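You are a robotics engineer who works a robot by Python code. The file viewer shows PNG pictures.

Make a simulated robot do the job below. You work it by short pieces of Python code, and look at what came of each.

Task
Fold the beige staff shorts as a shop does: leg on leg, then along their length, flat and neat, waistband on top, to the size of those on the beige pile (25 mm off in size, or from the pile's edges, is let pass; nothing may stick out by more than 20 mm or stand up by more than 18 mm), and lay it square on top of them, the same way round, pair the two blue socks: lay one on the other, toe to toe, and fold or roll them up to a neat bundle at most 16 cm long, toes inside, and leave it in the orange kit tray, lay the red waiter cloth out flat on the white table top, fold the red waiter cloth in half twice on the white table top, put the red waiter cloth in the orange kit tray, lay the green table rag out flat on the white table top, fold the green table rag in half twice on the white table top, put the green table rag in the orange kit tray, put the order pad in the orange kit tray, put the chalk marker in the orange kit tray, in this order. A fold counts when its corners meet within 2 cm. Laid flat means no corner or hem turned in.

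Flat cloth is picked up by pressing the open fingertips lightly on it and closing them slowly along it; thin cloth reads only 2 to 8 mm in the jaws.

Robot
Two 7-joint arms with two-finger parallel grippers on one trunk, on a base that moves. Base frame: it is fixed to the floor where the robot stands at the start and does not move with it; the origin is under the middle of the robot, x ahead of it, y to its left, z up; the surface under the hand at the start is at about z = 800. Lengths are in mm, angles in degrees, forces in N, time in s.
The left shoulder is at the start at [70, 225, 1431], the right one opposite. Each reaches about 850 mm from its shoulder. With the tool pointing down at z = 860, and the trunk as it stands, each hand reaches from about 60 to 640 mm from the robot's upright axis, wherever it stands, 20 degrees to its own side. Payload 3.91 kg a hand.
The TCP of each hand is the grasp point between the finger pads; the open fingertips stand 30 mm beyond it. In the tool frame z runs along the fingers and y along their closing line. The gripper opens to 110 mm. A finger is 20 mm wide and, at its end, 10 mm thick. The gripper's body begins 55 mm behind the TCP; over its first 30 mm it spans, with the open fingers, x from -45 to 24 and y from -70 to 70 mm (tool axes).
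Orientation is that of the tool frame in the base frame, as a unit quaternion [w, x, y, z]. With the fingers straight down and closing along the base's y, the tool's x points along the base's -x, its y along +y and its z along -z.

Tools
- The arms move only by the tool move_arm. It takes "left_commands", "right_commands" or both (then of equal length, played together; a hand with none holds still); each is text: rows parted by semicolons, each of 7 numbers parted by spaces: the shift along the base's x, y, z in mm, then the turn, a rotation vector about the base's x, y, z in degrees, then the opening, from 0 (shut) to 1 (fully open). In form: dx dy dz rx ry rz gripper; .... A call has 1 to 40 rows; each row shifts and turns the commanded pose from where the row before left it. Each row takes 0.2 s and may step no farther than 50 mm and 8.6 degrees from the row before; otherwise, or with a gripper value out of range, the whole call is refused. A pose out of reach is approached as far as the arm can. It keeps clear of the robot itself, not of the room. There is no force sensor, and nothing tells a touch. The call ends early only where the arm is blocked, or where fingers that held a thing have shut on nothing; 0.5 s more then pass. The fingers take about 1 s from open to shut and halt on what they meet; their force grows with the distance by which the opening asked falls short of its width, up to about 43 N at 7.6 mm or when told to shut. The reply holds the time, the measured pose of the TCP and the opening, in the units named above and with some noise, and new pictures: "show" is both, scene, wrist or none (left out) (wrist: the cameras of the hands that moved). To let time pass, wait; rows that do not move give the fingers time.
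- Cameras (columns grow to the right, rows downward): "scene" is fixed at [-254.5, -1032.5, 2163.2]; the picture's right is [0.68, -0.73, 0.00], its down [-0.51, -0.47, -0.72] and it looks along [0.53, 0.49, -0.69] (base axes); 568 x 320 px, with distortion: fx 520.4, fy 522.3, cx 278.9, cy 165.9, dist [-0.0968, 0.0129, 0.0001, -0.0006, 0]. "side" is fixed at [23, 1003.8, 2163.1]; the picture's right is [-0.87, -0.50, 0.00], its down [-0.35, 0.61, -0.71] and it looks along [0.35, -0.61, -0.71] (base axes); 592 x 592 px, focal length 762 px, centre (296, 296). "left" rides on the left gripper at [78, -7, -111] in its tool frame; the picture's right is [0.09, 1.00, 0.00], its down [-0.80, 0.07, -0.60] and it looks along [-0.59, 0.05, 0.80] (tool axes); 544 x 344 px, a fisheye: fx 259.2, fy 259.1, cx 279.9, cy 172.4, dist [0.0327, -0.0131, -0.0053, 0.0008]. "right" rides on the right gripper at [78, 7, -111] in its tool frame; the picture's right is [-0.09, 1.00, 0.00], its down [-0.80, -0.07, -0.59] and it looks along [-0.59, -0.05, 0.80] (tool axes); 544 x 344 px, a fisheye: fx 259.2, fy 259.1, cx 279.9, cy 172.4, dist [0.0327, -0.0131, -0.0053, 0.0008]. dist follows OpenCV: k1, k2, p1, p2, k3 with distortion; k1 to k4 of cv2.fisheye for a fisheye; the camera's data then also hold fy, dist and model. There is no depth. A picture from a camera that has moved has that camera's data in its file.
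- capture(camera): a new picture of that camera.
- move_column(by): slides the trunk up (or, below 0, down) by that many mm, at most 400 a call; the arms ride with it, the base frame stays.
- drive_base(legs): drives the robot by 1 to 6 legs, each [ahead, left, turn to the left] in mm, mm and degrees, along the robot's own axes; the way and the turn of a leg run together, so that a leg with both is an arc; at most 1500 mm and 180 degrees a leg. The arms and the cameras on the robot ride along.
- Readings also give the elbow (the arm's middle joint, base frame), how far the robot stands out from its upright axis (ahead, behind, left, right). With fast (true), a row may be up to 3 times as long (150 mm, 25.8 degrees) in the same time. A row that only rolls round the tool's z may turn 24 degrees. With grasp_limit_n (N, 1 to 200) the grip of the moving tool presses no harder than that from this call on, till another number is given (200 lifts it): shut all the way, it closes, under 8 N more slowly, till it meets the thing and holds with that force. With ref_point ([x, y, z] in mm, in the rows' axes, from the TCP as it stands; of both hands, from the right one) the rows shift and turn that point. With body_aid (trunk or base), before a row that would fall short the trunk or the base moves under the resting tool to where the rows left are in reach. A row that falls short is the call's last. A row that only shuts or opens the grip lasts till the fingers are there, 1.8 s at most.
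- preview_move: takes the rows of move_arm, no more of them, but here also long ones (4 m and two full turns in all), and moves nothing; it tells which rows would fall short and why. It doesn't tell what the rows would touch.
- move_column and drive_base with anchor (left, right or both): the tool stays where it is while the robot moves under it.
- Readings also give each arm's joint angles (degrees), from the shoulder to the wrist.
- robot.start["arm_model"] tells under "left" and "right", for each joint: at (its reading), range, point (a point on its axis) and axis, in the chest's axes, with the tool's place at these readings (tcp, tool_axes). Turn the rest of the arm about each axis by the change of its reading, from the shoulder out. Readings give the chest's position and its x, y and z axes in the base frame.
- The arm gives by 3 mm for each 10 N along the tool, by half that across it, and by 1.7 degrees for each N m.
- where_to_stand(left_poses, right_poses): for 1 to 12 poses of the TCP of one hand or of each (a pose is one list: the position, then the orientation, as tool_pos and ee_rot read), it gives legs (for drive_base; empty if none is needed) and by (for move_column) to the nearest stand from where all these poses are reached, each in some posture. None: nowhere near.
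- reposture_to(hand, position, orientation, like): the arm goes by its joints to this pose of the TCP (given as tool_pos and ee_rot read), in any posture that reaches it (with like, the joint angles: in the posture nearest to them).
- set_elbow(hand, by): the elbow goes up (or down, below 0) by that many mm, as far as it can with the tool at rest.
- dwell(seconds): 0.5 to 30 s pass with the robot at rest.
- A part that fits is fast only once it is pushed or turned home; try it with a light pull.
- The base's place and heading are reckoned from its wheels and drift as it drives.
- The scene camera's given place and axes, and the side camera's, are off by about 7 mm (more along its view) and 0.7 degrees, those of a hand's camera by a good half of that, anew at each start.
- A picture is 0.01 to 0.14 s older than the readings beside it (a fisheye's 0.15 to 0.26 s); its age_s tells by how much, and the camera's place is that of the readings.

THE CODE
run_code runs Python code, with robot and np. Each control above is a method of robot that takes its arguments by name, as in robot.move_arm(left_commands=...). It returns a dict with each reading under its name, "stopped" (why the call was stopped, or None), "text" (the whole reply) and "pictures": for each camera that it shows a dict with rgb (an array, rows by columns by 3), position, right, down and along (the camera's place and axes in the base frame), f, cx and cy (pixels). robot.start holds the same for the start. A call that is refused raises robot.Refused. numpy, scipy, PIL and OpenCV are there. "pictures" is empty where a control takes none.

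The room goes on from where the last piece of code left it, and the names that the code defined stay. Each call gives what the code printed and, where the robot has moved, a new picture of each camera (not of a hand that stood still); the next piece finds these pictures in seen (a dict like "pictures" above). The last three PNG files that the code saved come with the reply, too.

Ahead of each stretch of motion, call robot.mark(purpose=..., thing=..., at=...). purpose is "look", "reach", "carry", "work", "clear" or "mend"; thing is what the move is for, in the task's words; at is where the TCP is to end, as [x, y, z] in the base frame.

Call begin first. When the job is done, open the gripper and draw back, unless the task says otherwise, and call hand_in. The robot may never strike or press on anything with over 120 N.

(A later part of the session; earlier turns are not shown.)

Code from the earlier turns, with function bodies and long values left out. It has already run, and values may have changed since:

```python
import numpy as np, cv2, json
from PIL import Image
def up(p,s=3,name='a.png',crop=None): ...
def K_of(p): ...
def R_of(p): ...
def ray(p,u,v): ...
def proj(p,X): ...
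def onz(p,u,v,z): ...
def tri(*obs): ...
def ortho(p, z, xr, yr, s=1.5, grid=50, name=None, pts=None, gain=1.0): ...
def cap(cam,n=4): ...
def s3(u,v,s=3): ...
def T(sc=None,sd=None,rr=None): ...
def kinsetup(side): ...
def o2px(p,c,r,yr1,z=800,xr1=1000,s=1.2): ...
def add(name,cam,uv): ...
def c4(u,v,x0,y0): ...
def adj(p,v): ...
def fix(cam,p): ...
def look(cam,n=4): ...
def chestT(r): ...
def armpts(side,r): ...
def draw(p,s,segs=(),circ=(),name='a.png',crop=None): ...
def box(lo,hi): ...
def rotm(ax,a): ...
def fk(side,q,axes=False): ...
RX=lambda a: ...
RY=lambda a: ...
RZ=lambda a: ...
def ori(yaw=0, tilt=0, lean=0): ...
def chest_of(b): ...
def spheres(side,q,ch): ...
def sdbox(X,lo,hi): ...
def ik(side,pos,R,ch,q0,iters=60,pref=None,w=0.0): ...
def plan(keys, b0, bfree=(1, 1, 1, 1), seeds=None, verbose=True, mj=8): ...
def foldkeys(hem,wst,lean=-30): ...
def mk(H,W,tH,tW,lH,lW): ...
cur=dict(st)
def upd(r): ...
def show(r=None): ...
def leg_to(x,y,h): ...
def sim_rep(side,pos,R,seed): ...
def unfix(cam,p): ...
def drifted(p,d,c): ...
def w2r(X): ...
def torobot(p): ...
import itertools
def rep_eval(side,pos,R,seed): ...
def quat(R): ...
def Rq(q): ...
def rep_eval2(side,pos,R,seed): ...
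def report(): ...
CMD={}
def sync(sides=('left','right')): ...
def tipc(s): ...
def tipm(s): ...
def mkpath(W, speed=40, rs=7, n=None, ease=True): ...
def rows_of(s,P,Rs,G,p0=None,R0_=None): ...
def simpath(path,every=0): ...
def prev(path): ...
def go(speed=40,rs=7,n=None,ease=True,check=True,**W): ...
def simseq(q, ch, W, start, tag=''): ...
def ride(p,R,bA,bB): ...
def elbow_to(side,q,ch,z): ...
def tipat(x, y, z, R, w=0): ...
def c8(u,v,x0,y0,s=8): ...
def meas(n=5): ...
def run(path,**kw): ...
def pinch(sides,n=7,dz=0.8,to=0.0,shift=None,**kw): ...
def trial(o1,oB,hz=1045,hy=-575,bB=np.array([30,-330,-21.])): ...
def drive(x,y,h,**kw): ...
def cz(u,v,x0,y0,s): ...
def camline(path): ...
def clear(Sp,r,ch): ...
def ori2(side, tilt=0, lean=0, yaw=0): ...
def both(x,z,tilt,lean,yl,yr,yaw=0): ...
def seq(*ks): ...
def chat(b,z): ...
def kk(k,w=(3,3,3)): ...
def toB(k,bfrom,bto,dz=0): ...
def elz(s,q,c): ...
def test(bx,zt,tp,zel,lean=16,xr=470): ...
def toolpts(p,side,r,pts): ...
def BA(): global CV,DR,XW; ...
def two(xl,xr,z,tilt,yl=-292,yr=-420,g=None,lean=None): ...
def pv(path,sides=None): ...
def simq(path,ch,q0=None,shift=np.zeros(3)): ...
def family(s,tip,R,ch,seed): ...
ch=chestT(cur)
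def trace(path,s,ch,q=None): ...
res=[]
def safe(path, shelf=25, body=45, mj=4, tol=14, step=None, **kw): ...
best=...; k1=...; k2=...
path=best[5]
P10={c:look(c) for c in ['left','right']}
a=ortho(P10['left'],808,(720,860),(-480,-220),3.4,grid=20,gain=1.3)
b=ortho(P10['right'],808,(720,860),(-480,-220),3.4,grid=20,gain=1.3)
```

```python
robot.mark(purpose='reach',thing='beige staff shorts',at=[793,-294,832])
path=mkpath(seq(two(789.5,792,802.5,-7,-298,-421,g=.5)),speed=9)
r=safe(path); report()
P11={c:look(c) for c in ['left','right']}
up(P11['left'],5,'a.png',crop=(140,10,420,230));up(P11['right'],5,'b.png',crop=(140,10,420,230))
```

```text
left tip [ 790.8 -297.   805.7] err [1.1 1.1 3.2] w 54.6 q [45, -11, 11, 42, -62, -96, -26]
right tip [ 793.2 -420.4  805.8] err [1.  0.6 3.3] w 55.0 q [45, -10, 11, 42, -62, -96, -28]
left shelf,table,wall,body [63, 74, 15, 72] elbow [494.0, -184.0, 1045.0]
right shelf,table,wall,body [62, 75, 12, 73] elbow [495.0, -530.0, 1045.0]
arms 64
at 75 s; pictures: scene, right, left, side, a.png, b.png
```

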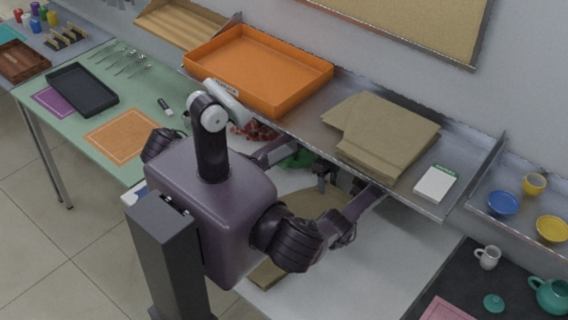

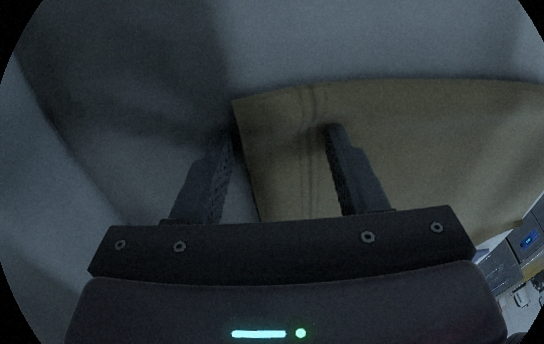

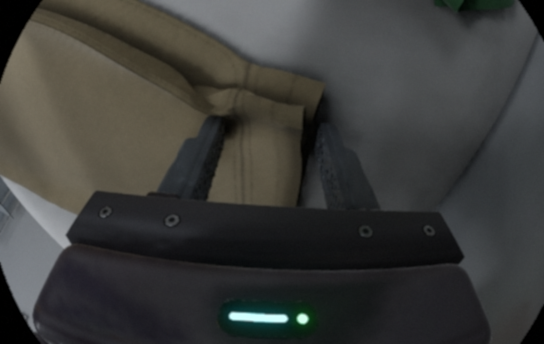

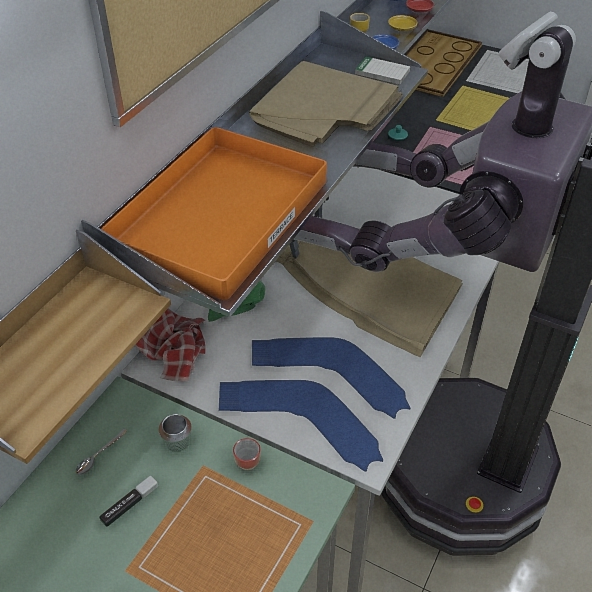

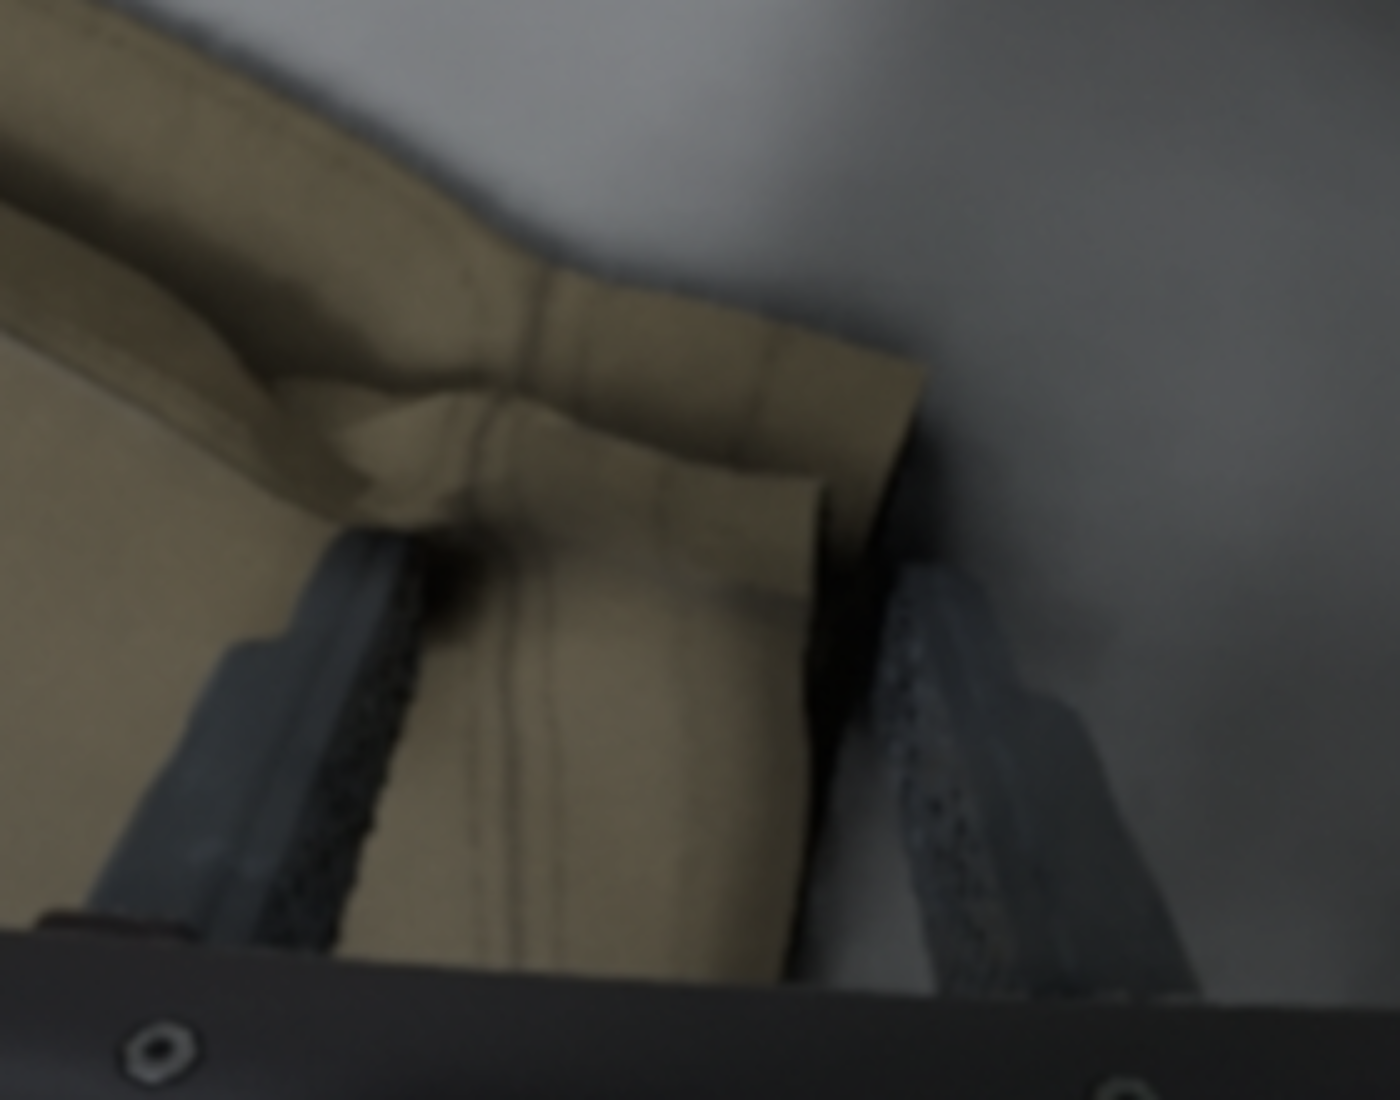

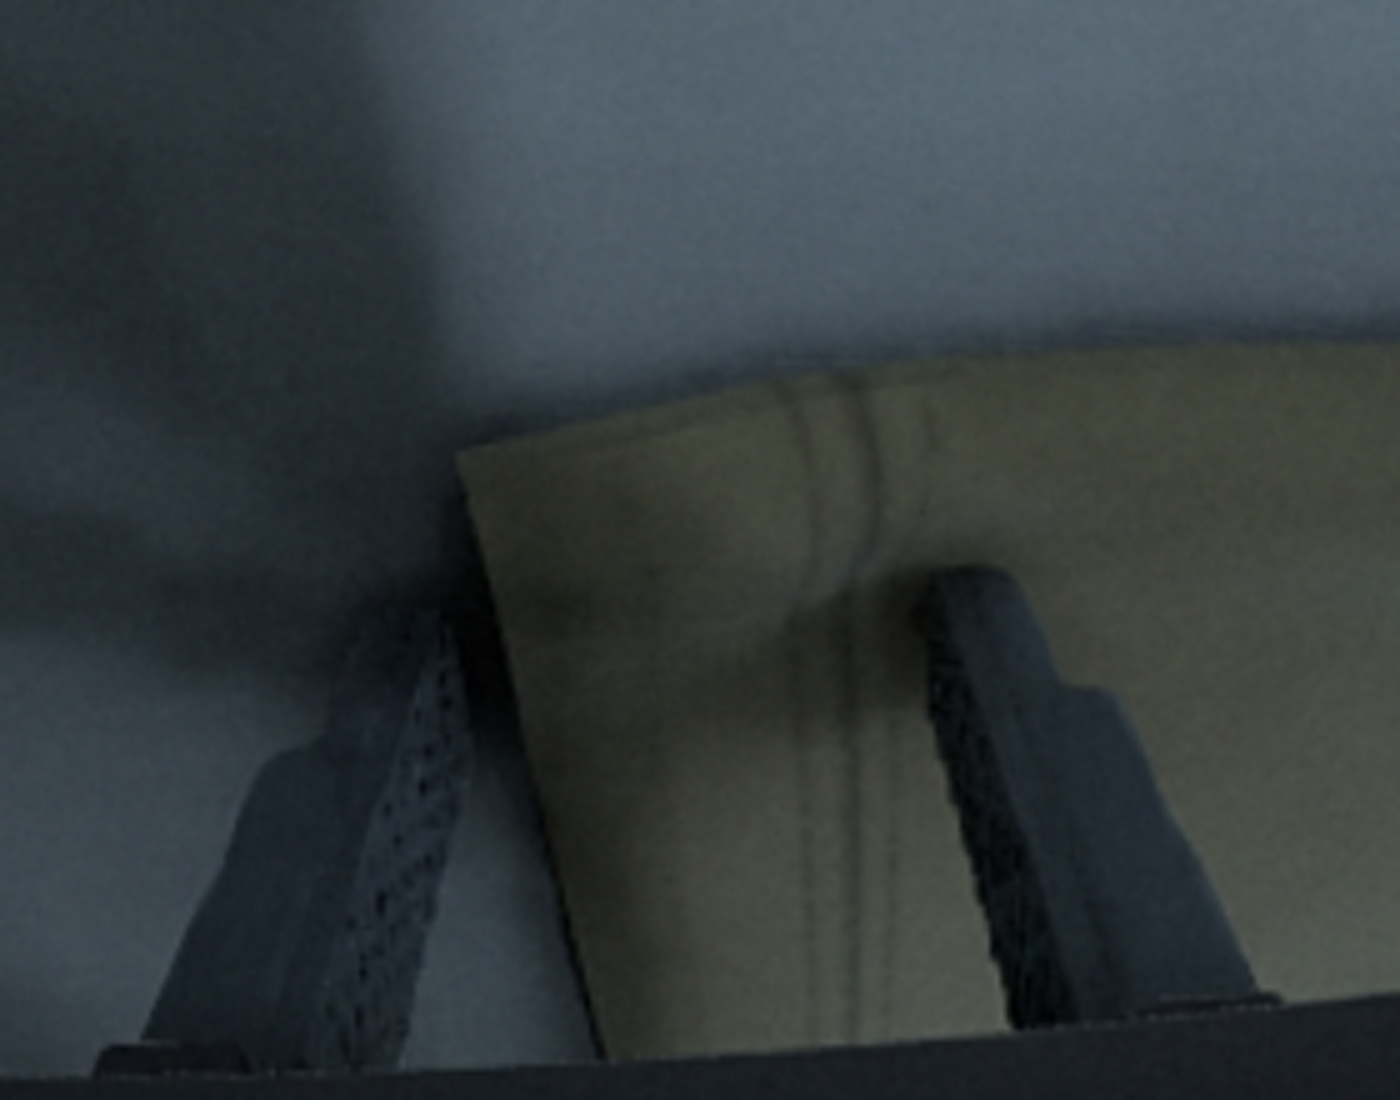

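```python
robot.mark(purpose='work',thing='beige staff shorts',at=[775,-294,832])
path=mkpath(seq(two(769.5,772,803,-9,-298,-421,g=0.0)),n=9,ease=False)
print(simq(path,chestT(cur)))
path={s:(np.vstack([P,P[-1]]),np.concatenate([R,R[-1:]]),np.r_[G,0]) for s,(P,R,G) in path.items()}
r=safe(path); report()
P12={c:look(c) for c in ['left','right']}
up(P12['left'],5,'a.png',crop=(140,10,420,230));up(P12['right'],5,'b.png',crop=(140,10,420,230))
```

```text
{'left': ([61, 67, 13, 65], 10, 0, [43, -13, 14, 44, -64, -100, -25]), 'right': ([61, 67, 11, 66], 10, 0, [43, -12, 15, 44, -64, -101, -26])}
left tip [ 772.  -298.4  808.5] err [ 2.3 -0.2  5.5] w 9.0 q [43, -14, 17, 46, -65, -102, -25]
right tip [ 773.8 -419.1  806.8] err [1.7 1.8 3.8] w 8.6 q [43, -13, 17, 46, -65, -102, -26]
left shelf,table,wall,body [69, 76, 29, 61] elbow [484.0, -198.0, 1038.0]
right shelf,table,wall,body [71, 73, 28, 62] elbow [485.0, -516.0, 1037.0]
arms 62
at 78 s; pictures: scene, right, left, side, a.png, b.png
```

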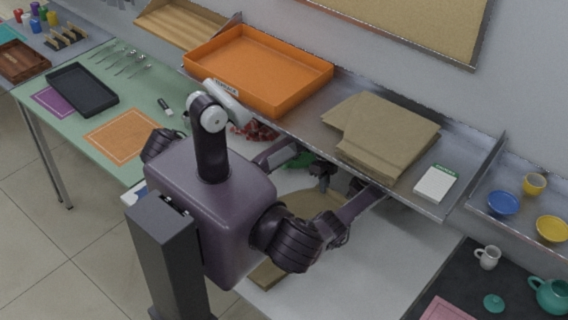

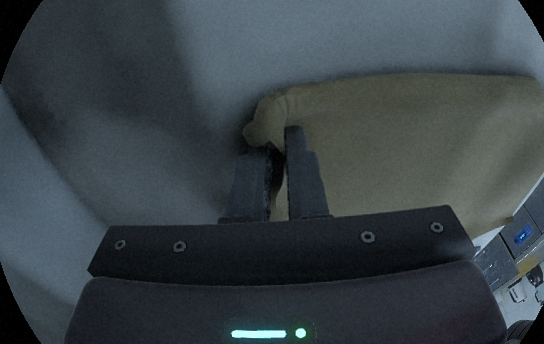

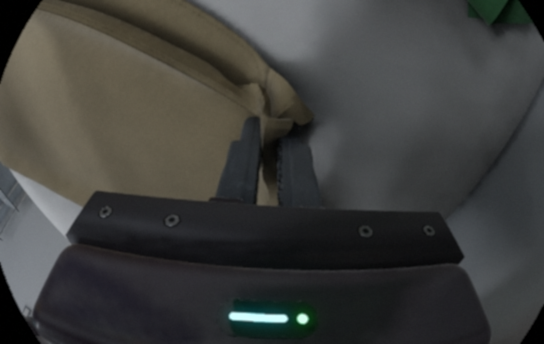

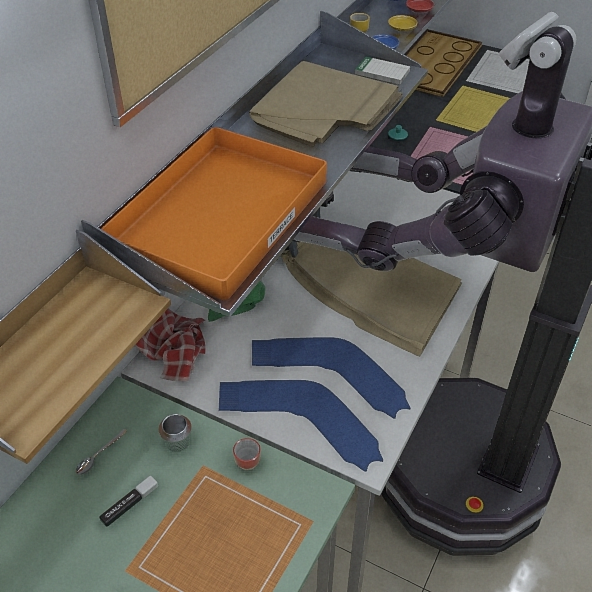

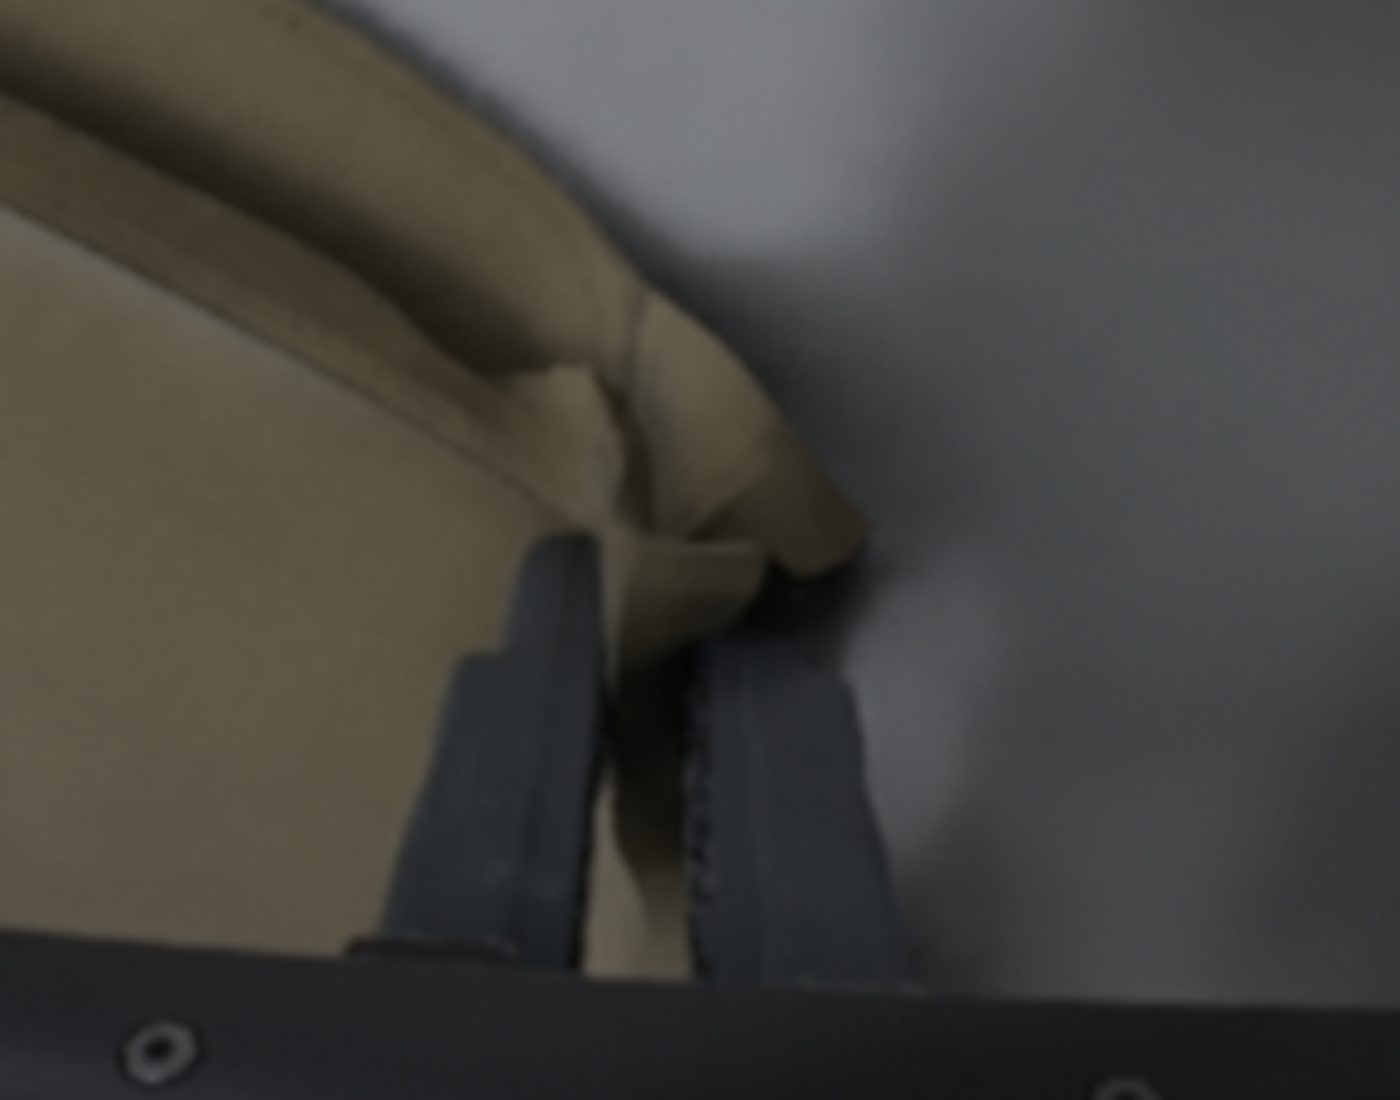

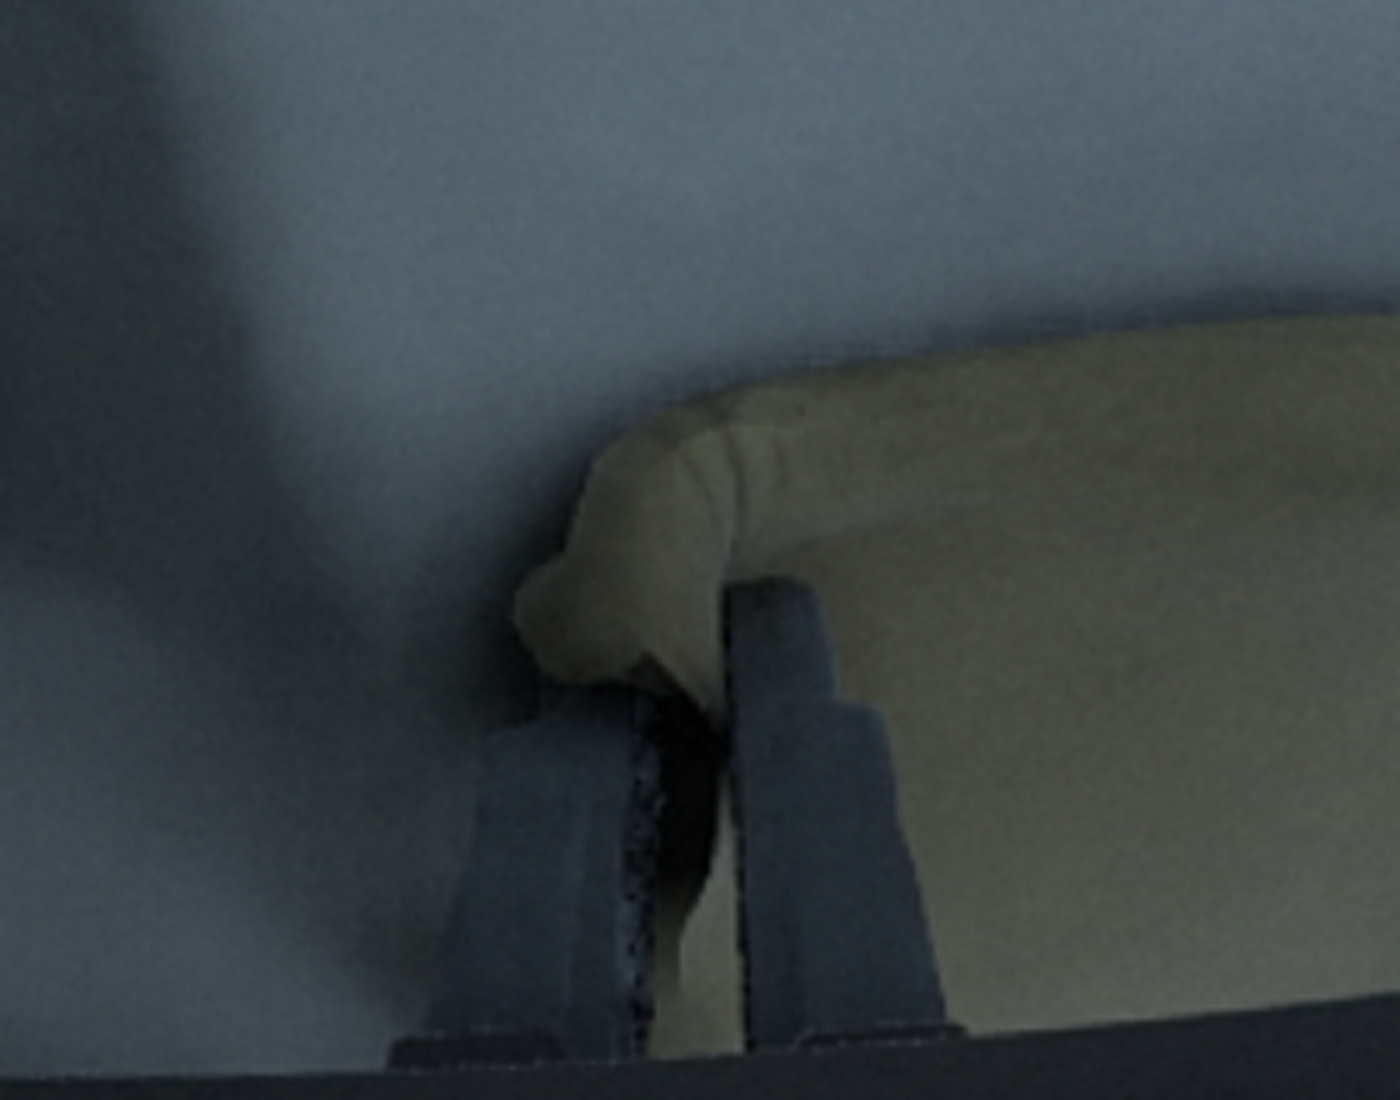

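```python
ch=chestT(cur); res=[]
for x1,l1,l2 in itertools.product((772,790),(2,6,10),(4,10,16)):
    p_=mkpath(seq(two(x1,x1+2,826,2,-298,-421,lean=(10+l1)/2),two(x1,x1+2,850,25,-298,-421,lean=l1),two(725,727,895,48,-298,-421,lean=l2)),speed=22,rs=6)
    o=simq(p_,ch); sc=min(min(o[s][0][0]*1.5,o[s][0][3],o[s][1]*6) for s in o); res.append((sc,x1,l1,l2,o,p_))
res.sort(key=lambda r:-r[0])
for r_ in res[:6]: print(r_[:5])
```

```text
(54.0, 790, 2, 10, {'left': ([36, 77, 25, 56], 10, 0, [30, 42, -61, 118, -13, -63, -9]), 'right': ([37, 77, 23, 55], 10, 0, [27, 43, -57, 118, -13, -62, -11])})
(54.0, 790, 2, 16, {'left': ([36, 78, 25, 56], 10, 0, [20, 41, -49, 118, -17, -55, -15]), 'right': ([37, 78, 23, 55], 11, 0, [17, 41, -45, 118, -18, -54, -16])})
(53, 790, 6, 4, {'left': ([40, 77, 25, 54], 10, 0, [36, 39, -67, 116, -12, -71, -5]), 'right': ([40, 77, 23, 53], 10, 0, [34, 41, -65, 117, -11, -70, -8])})
(53, 790, 6, 10, {'left': ([41, 77, 25, 54], 10, 0, [27, 40, -58, 118, -11, -63, -14]), 'right': ([41, 77, 23, 53], 10, 0, [23, 41, -54, 118, -11, -62, -16])})
(53, 790, 6, 16, {'left': ([42, 77, 25, 54], 10, 0, [17, 39, -45, 118, -16, -55, -19]), 'right': ([42, 77, 23, 53], 10, 0, [14, 39, -41, 118, -17, -54, -20])})
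(52.5, 790, 2, 4, {'left': ([35, 77, 25, 56], 10, 0, [38, 40, -69, 116, -16, -71, 0]), 'right': ([36, 77, 23, 55], 10, 0, [36, 41, -67, 117, -15, -70, -3])})
at 78 s; pictures: none, as the robot has not moved
```

```python
robot.mark(purpose='work',thing='beige staff shorts',at=[703,-294,915])
path=mkpath(seq(two(783,785,826,2,-298,-421,lean=8),two(787,789,850,25,-298,-421,lean=6),two(725,727,895,48,-298,-421,lean=10)),speed=22,rs=6)
print(simq(path,ch)); r=safe(path,step=4); report()
P13={c:look(c) for c in ['left','right','side']}
up(P13['left'],3,'a.png');up(P13['right'],3,'b.png'); up(P13['side'],5,'c.png',crop=(260,130,520,380))
```

```text
{'left': ([40, 77, 28, 51], 9, 0, [27, 41, -58, 118, -11, -63, -13]), 'right': ([41, 77, 26, 50], 10, 0, [24, 41, -54, 118, -12, -62, -15])}
left tip [ 785.9 -298.6  836.2] err [ 0.7 -0.5  1.1] w 7.8 q [31, -11, 2, 71, -68, -94, -20]
right tip [ 787.5 -420.6  835.1] err [ 0.2  0.3 -0. ] w 6.9 q [31, -11, 3, 71, -71, -94, -18]
left tip [ 780.9 -298.1  860.1] err [ 0.6  0.2 -0. ] w 7.6 q [22, 13, -26, 96, -51, -72, -12]
right tip [ 783.  -420.2  859.5] err [ 0.7  0.8 -0.5] w 6.7 q [23, 14, -26, 96, -52, -71, -10]
left tip [ 725.8 -298.1  895.3] err [0.9 0.1 0.3] w 7.3 q [25, 40, -56, 119, -11, -63, -15]
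right tip [ 726.9 -420.6  894.6] err [-0.   0.3 -0.3] w 6.7 q [24, 42, -55, 119, -12, -63, -15]
left shelf,table,wall,body [59, 99, 193, 99] elbow [381.0, 52.0, 1027.0]
right shelf,table,wall,body [58, 98, 191, 99] elbow [379.0, -768.0, 1029.0]
arms 63
at 83 s; pictures: scene, right, left, side, a.png, b.png, c.png
```

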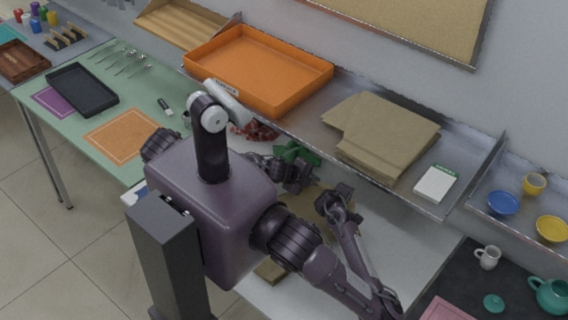

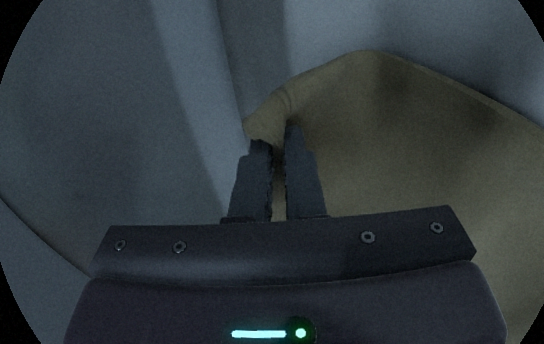

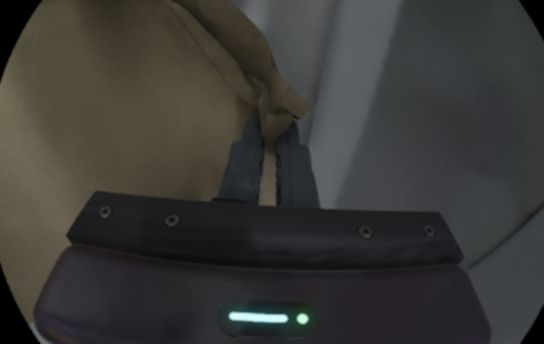

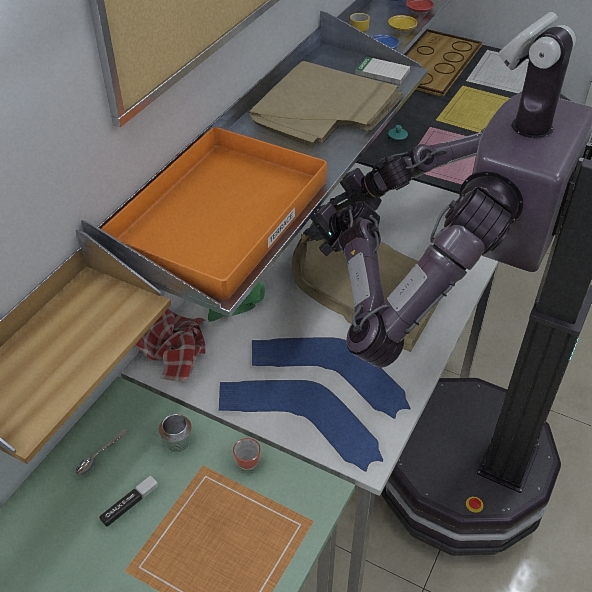

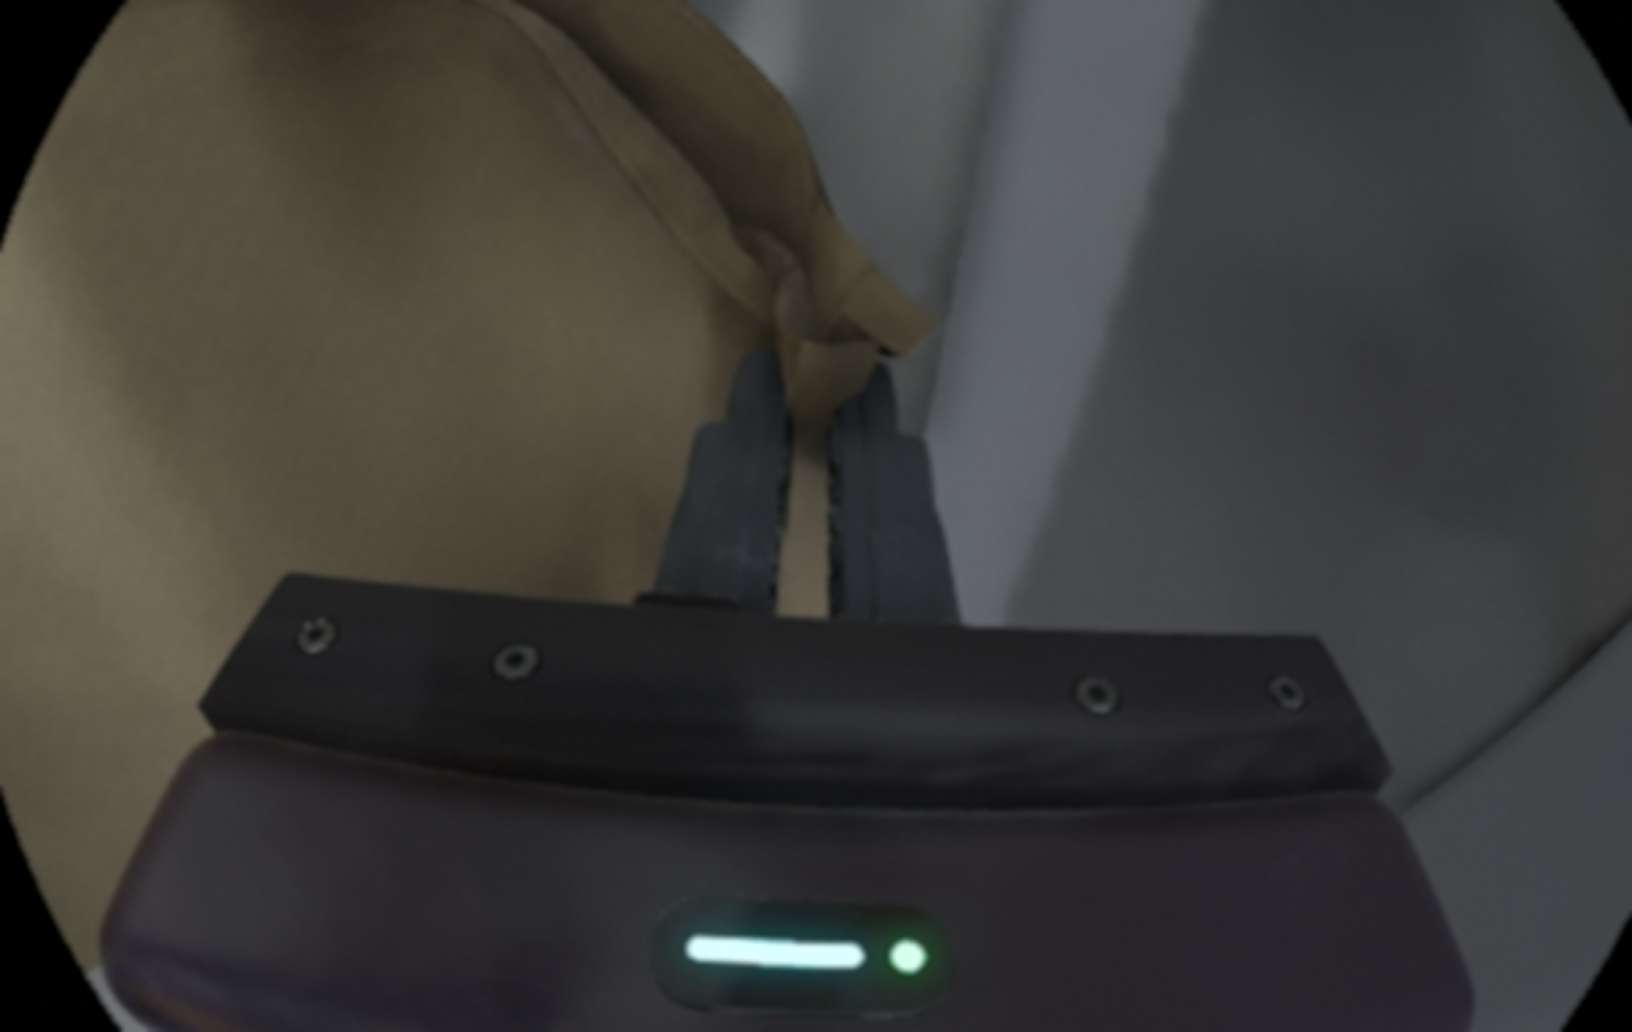

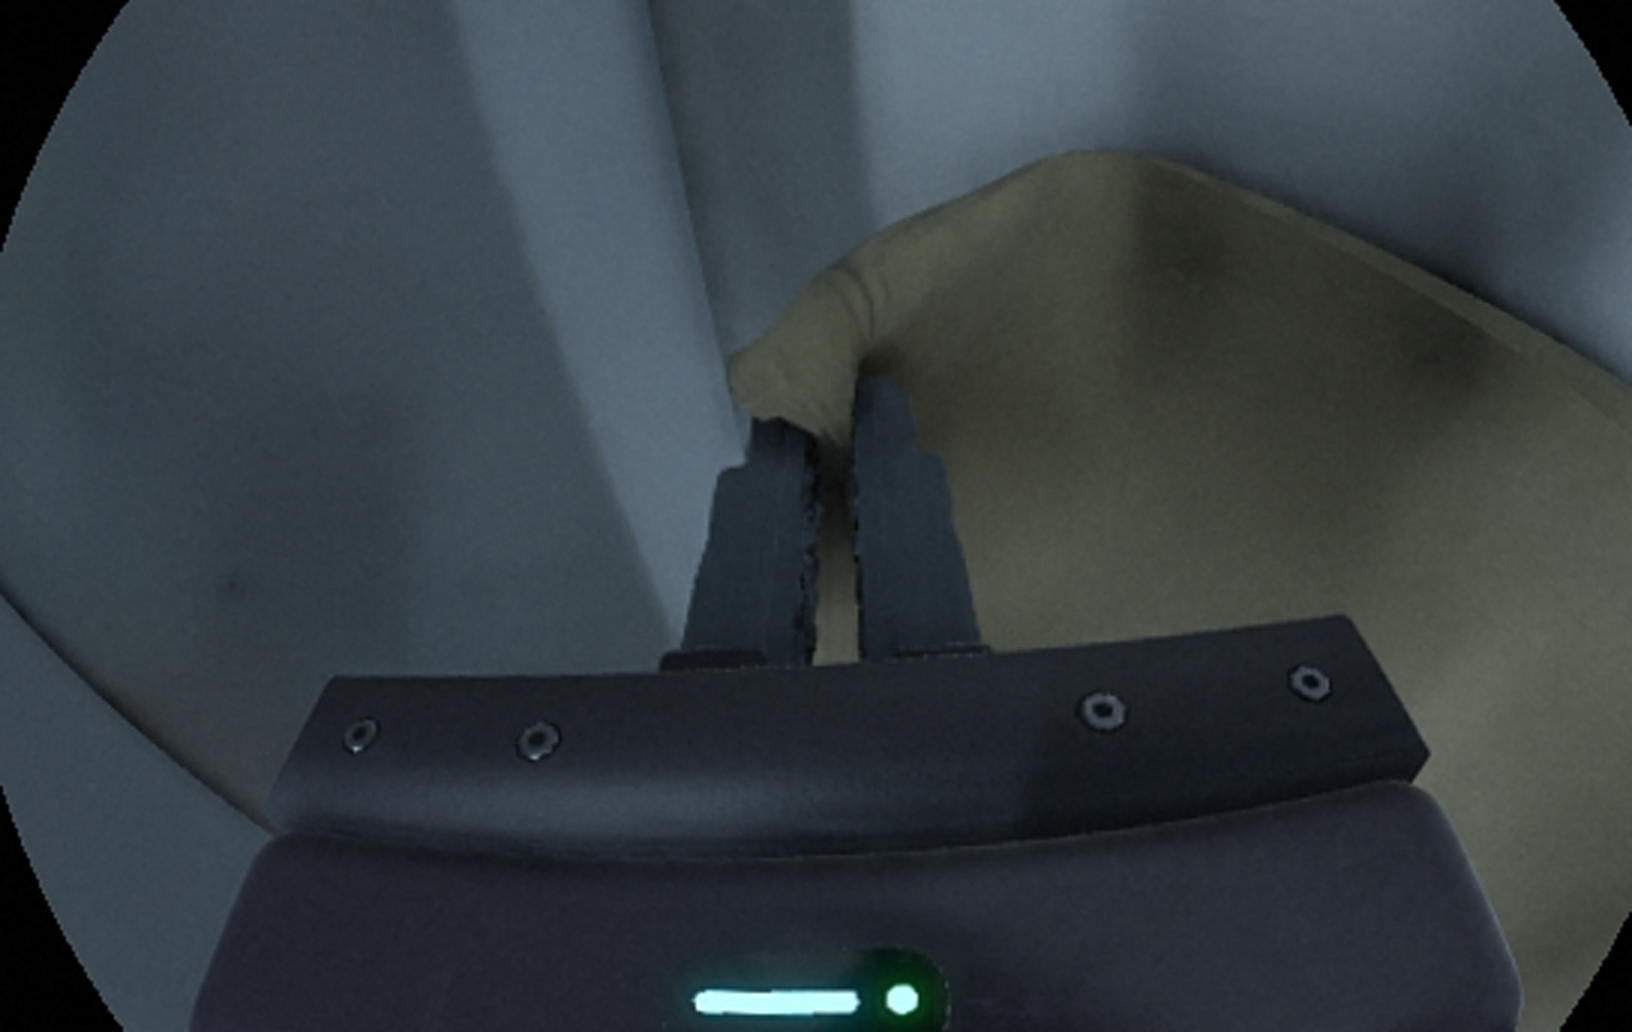

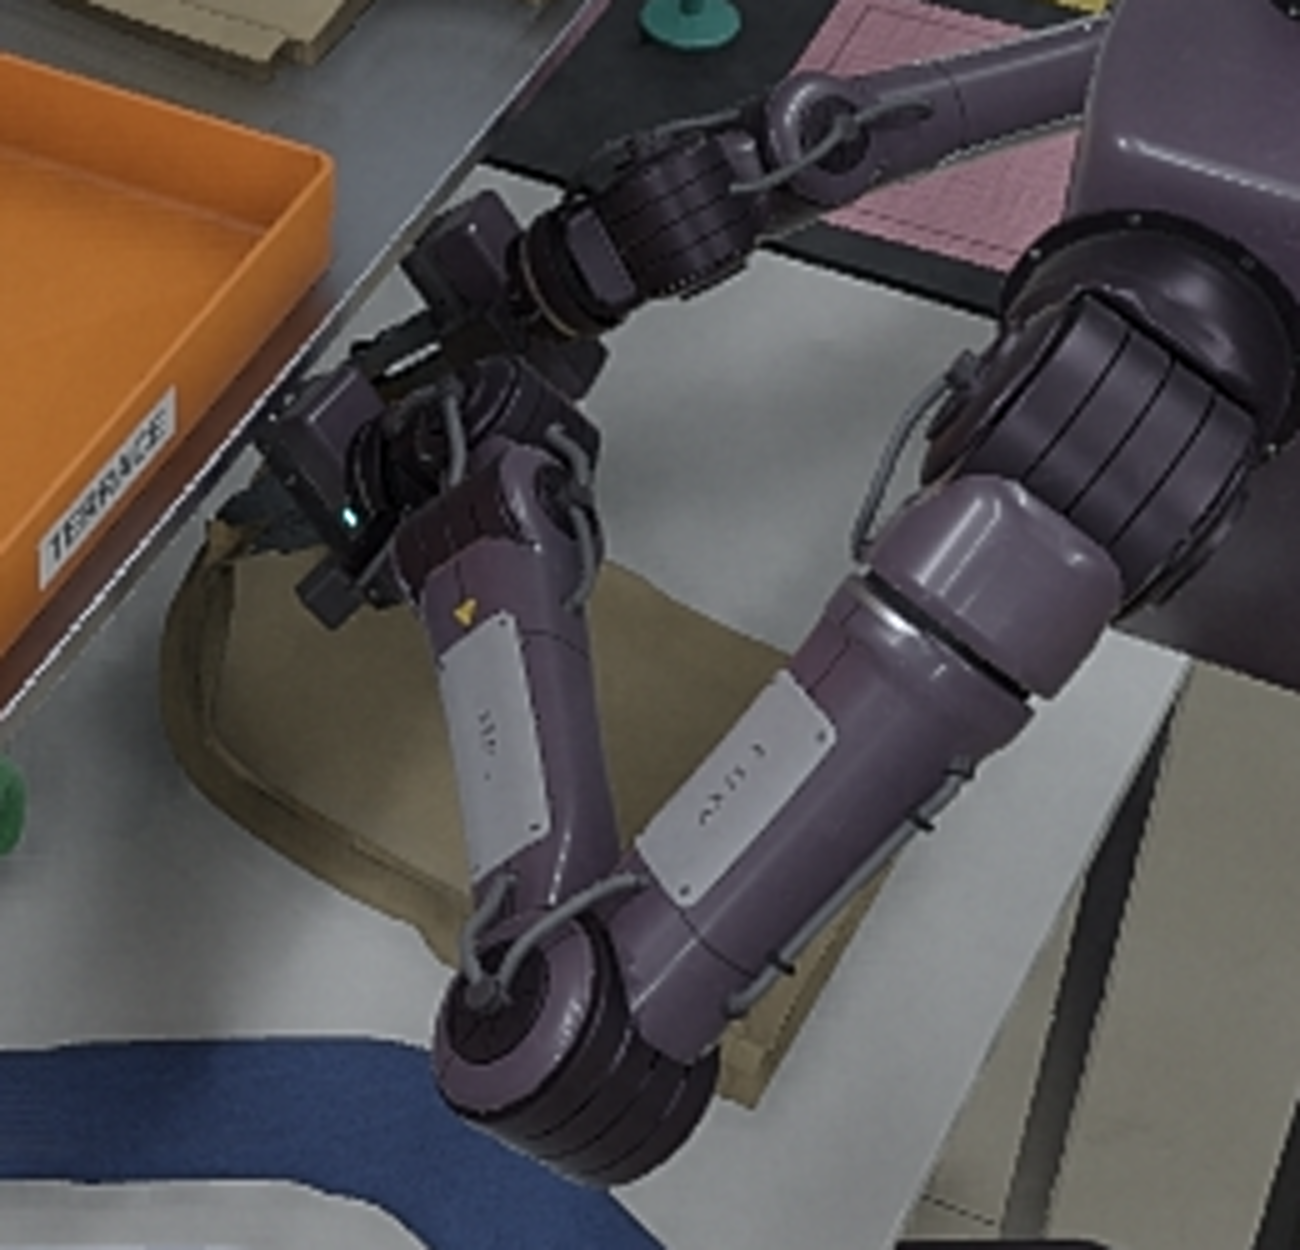

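```python
def simW(W,ch,q,start,speed=35,rs=6):
    global CMD
    sv=dict(CMD)
    try:
        for s in start: CMD[s]=(np.array(start[s][0],float)-30*start[s][1][:,2],start[s][1])
        p_=mkpath(W,speed,rs)
    finally: CMD.update(sv)
    o=simq(p_,ch,q0=q); return o,{s:np.array(o[s][3],float) for s in o},{s:(p_[s][0][-1]+30*p_[s][1][-1][:,2],p_[s][1][-1]) for s in o}
q0={s:np.array(cur[s+'_joint angles']) for s in('left','right')}; b0=np.array(cur['robot x, y, heading'])
for bx,tt,ln,bE in [(20,85,14,(110,-520,2)),(20,95,14,(130,-520,2)),(-20,85,14,(110,-520,2)),(20,85,20,(150,-520,2))]:
    bD=np.array([bx,-356,0.]); x0=725-b0[0]+bx
    l={s:(ride(tipc(s),CMD[s][1],b0,bD)[0]+[0,0,204],CMD[s][1]) for s in q0}
    o,q,l=simW(seq(two(548,550,1350,(48+tt)/2,-298,-421,lean=ln),two(548,550,1612,tt,-298,-421,lean=ln)),chat(bD,1444),q0,l); print(bx,tt,ln,'up',o)
    bE=np.array(bE,float); l={s:ride(*l[s],bD,bE) for s in l}; print([l[s][0].round(0) for s in l])
    o,q,l=simW(seq(two(830,834,1575,tt,-456,-579,lean=ln),two(880,884,1440,80,-454,-577,lean=ln),two(810,814,1370,72,-456,-579,lean=ln),two(680,684,1215,62,-460,-583,lean=ln)),chat(bE,1444),q,l); print('   lay',o)
```

```text
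20 85 14 up {'left': ([71, 99, 374, 38], 3, 0, [52, -20, -5, 127, -45, -98, -51]), 'right': ([69, 99, 372, 22], 0, 0, [52, -23, -1, 127, -51, -98, -51])}
[array([ 636., -444., 1612.]), array([ 642., -566., 1612.])]
   lay {'left': ([39, 99, 48, 76], 7, 0, [22, 33, -43, 121, -5, -59, -36]), 'right': ([37, 99, 44, 70], 3, 0, [17, 37, -37, 124, -6, -59, -34])}
20 95 14 up {'left': ([71, 99, 374, 99], 5, 0, [50, 2, -15, 131, -36, -82, -42]), 'right': ([69, 99, 372, 88], 5, 0, [49, -2, -10, 131, -46, -82, -39])}
[array([ 656., -444., 1612.]), array([ 662., -566., 1612.])]
   lay {'left': ([39, 99, 47, 99], 16, 0, [26, 39, -50, 125, -3, -61, -29]), 'right': ([37, 99, 43, 99], 16, 0, [22, 45, -45, 127, -3, -60, -26])}
-20 85 14 up {'left': ([101, 99, 375, 57], 5, 0, [56, -17, -1, 118, -60, -92, -38]), 'right': ([99, 99, 373, 48], 1, 0, [58, -21, 4, 118, -69, -93, -34])}
[array([ 676., -442., 1612.]), array([ 682., -565., 1612.])]
   lay {'left': ([39, 99, 48, 94], 12, 0, [29, 38, -49, 121, -8, -59, -25]), 'right': ([37, 99, 44, 90], 9, 0, [25, 44, -45, 124, -9, -59, -22])}
20 85 20 up {'left': ([71, 99, 373, -13], 0, 0, [48, -23, -5, 128, -24, -95, -75]), 'right': ([69, 99, 371, 99], 0, 0, [95, 39, -40, 123, -84, -41, 48])}
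[array([ 676., -444., 1612.]), array([ 682., -566., 1612.])]
   lay {'left': ([37, 99, 46, 21], 0, 0, [-8, 0, -16, 128, -12, -57, -75]), 'right': ([35, 99, 42, 99], 5, 0, [46, 60, -70, 131, -7, -51, -2])}
at 83 s; pictures: none, as the robot has not moved
```

```python
robot.mark(purpose='carry',thing='beige staff shorts',at=[510,-294,915])
r=drive(12,-356,0); print(tipm('left'),tipm('right'))
if max(tipm('left')[0],tipm('right')[0])<555:
    robot.mark(purpose='carry',thing='beige staff shorts',at=[510,-294,1115])
    r=upd(robot.move_column(by=200)); sync(); show(); report()
ch=chestT(cur); res=[]
for tt,tm,ln,xx in itertools.product((92,100),(72,82),(8,12,16),(550,)):
    p_=mkpath(seq(two(xx,xx+1,1350,tm,-298,-420.5,lean=ln),two(xx,xx+1,1612,tt,-298,-420.5,lean=ln)),speed=40,rs=6)
    o=simq(p_,ch); sc=min(min(o[s][0][0]*1.5,o[s][0][3],o[s][1]*6) for s in o); res.append((sc,tt,tm,ln,o,p_))
res.sort(key=lambda r:-r[0])
for r_ in res[:4]: print(r_[:5])
```

```text
left [515.5, -290.0, 915.1] w 7.3 q [25.3, 40.9, -56.9, 118.8, -9.6, -63.0, -15.5]
right [517.8, -423.3, 914.3] w 6.7 q [24.0, 41.6, -54.6, 119.1, -11.9, -62.5, -14.7]
base [17.3, -359.5, 0.6] chest [18.1, -356.7, 1238.7] t 85.1
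[ 537.51187758 -295.24453314  895.40299217] [ 539.61571718 -417.82777678  894.44731109]
left [515.6, -290.2, 1114.2] w 7.3 q [25.1, 40.9, -57.0, 118.9, -9.2, -63.1, -15.8]
right [518.6, -423.6, 1113.9] w 6.7 q [23.8, 41.6, -54.6, 119.1, -11.7, -62.5, -14.9]
base [17.3, -359.5, 0.6] chest [19.1, -356.8, 1438.4] t 88.1
left shelf,table,wall,body [79, 99, 381, 99] elbow [191.0, 54.0, 1228.0]
right shelf,table,wall,body [76, 99, 378, 99] elbow [193.0, -767.0, 1228.0]
arms 63
(42, 92, 72, 8, {'left': ([74, 99, 375, 99], 8, 0, [58, 10, -26, 128, -15, -89, -48]), 'right': ([71, 99, 374, 99], 7, 0, [56, 8, -23, 129, -19, -89, -48])})
(42, 92, 82, 8, {'left': ([74, 99, 377, 99], 8, 0, [66, 18, -43, 127, 35, -90, -79]), 'right': ([72, 99, 375, 99], 7, 0, [65, 19, -42, 128, 38, -90, -83])})
(42, 100, 82, 8, {'left': ([74, 99, 377, 99], 8, 0, [67, 27, -51, 129, 36, -80, -72]), 'right': ([72, 99, 375, 99], 7, 0, [65, 27, -49, 130, 40, -80, -77])})
(36, 92, 72, 12, {'left': ([74, 99, 375, 99], 7, 0, [53, 0, -17, 128, -30, -87, -47]), 'right': ([71, 99, 373, 92], 6, 0, [52, -3, -12, 129, -37, -87, -46])})
at 88 s; pictures: scene, right, left, side
```

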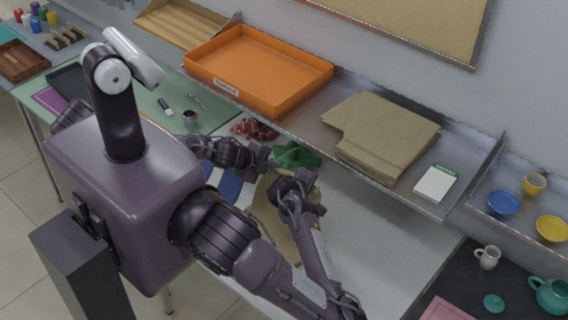

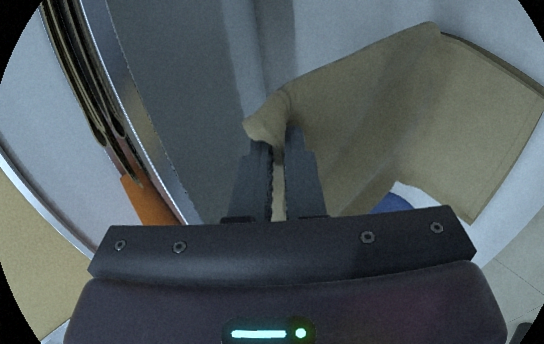

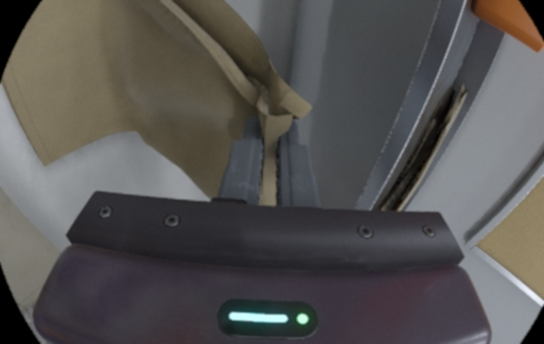

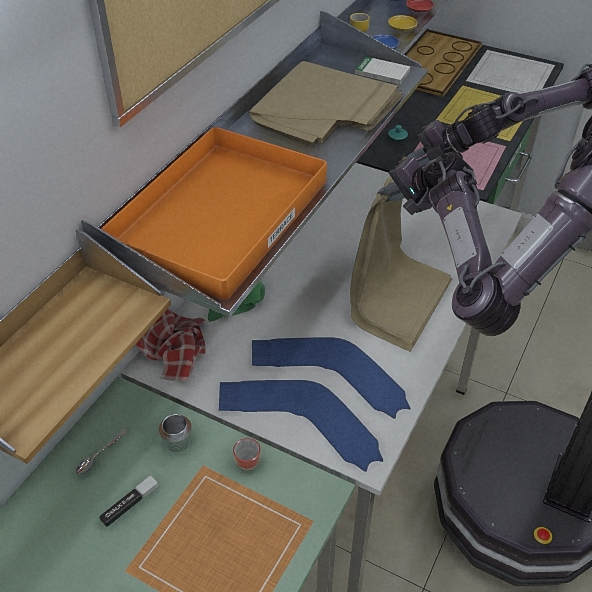

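```python
path=mkpath(seq(two(543,545,1350,72,-295.5,-418,lean=9),two(546,548,1612,90,-295.5,-418,lean=9)),speed=36,rs=6)
robot.mark(purpose='carry',thing='beige staff shorts',at=list(path['left'][0][-1]))
print(simq(path,ch)); r=safe(path); report()
P14={c:look(c) for c in ['left','right','side','scene']}
up(P14['left'],2.5,'a.png');up(P14['scene'],4,'b.png',crop=(150,0,480,260)); up(P14['side'],4,'c.png',crop=(220,0,592,330))
```

```text
{'left': ([75, 99, 378, 99], 6, 0, [56, 4, -23, 128, -16, -91, -53]), 'right': ([72, 99, 375, 99], 6, 0, [55, 4, -20, 129, -19, -92, -52])}
left tip [ 545.8 -295.8 1612.1] err [-0.2 -0.3  0.1] w 7.1 q [56, 4, -23, 129, -16, -92, -54]
right tip [ 547.3 -418.1 1612.6] err [-0.7 -0.1  0.5] w 6.7 q [56, 4, -22, 129, -17, -93, -53]
left shelf,table,wall,body [219, 99, 389, 99] elbow [341.0, -116.0, 1287.0]
right shelf,table,wall,body [216, 99, 387, 99] elbow [344.0, -594.0, 1286.0]
arms 58
at 98 s; pictures: scene, right, left, side, a.png, b.png, c.png
```

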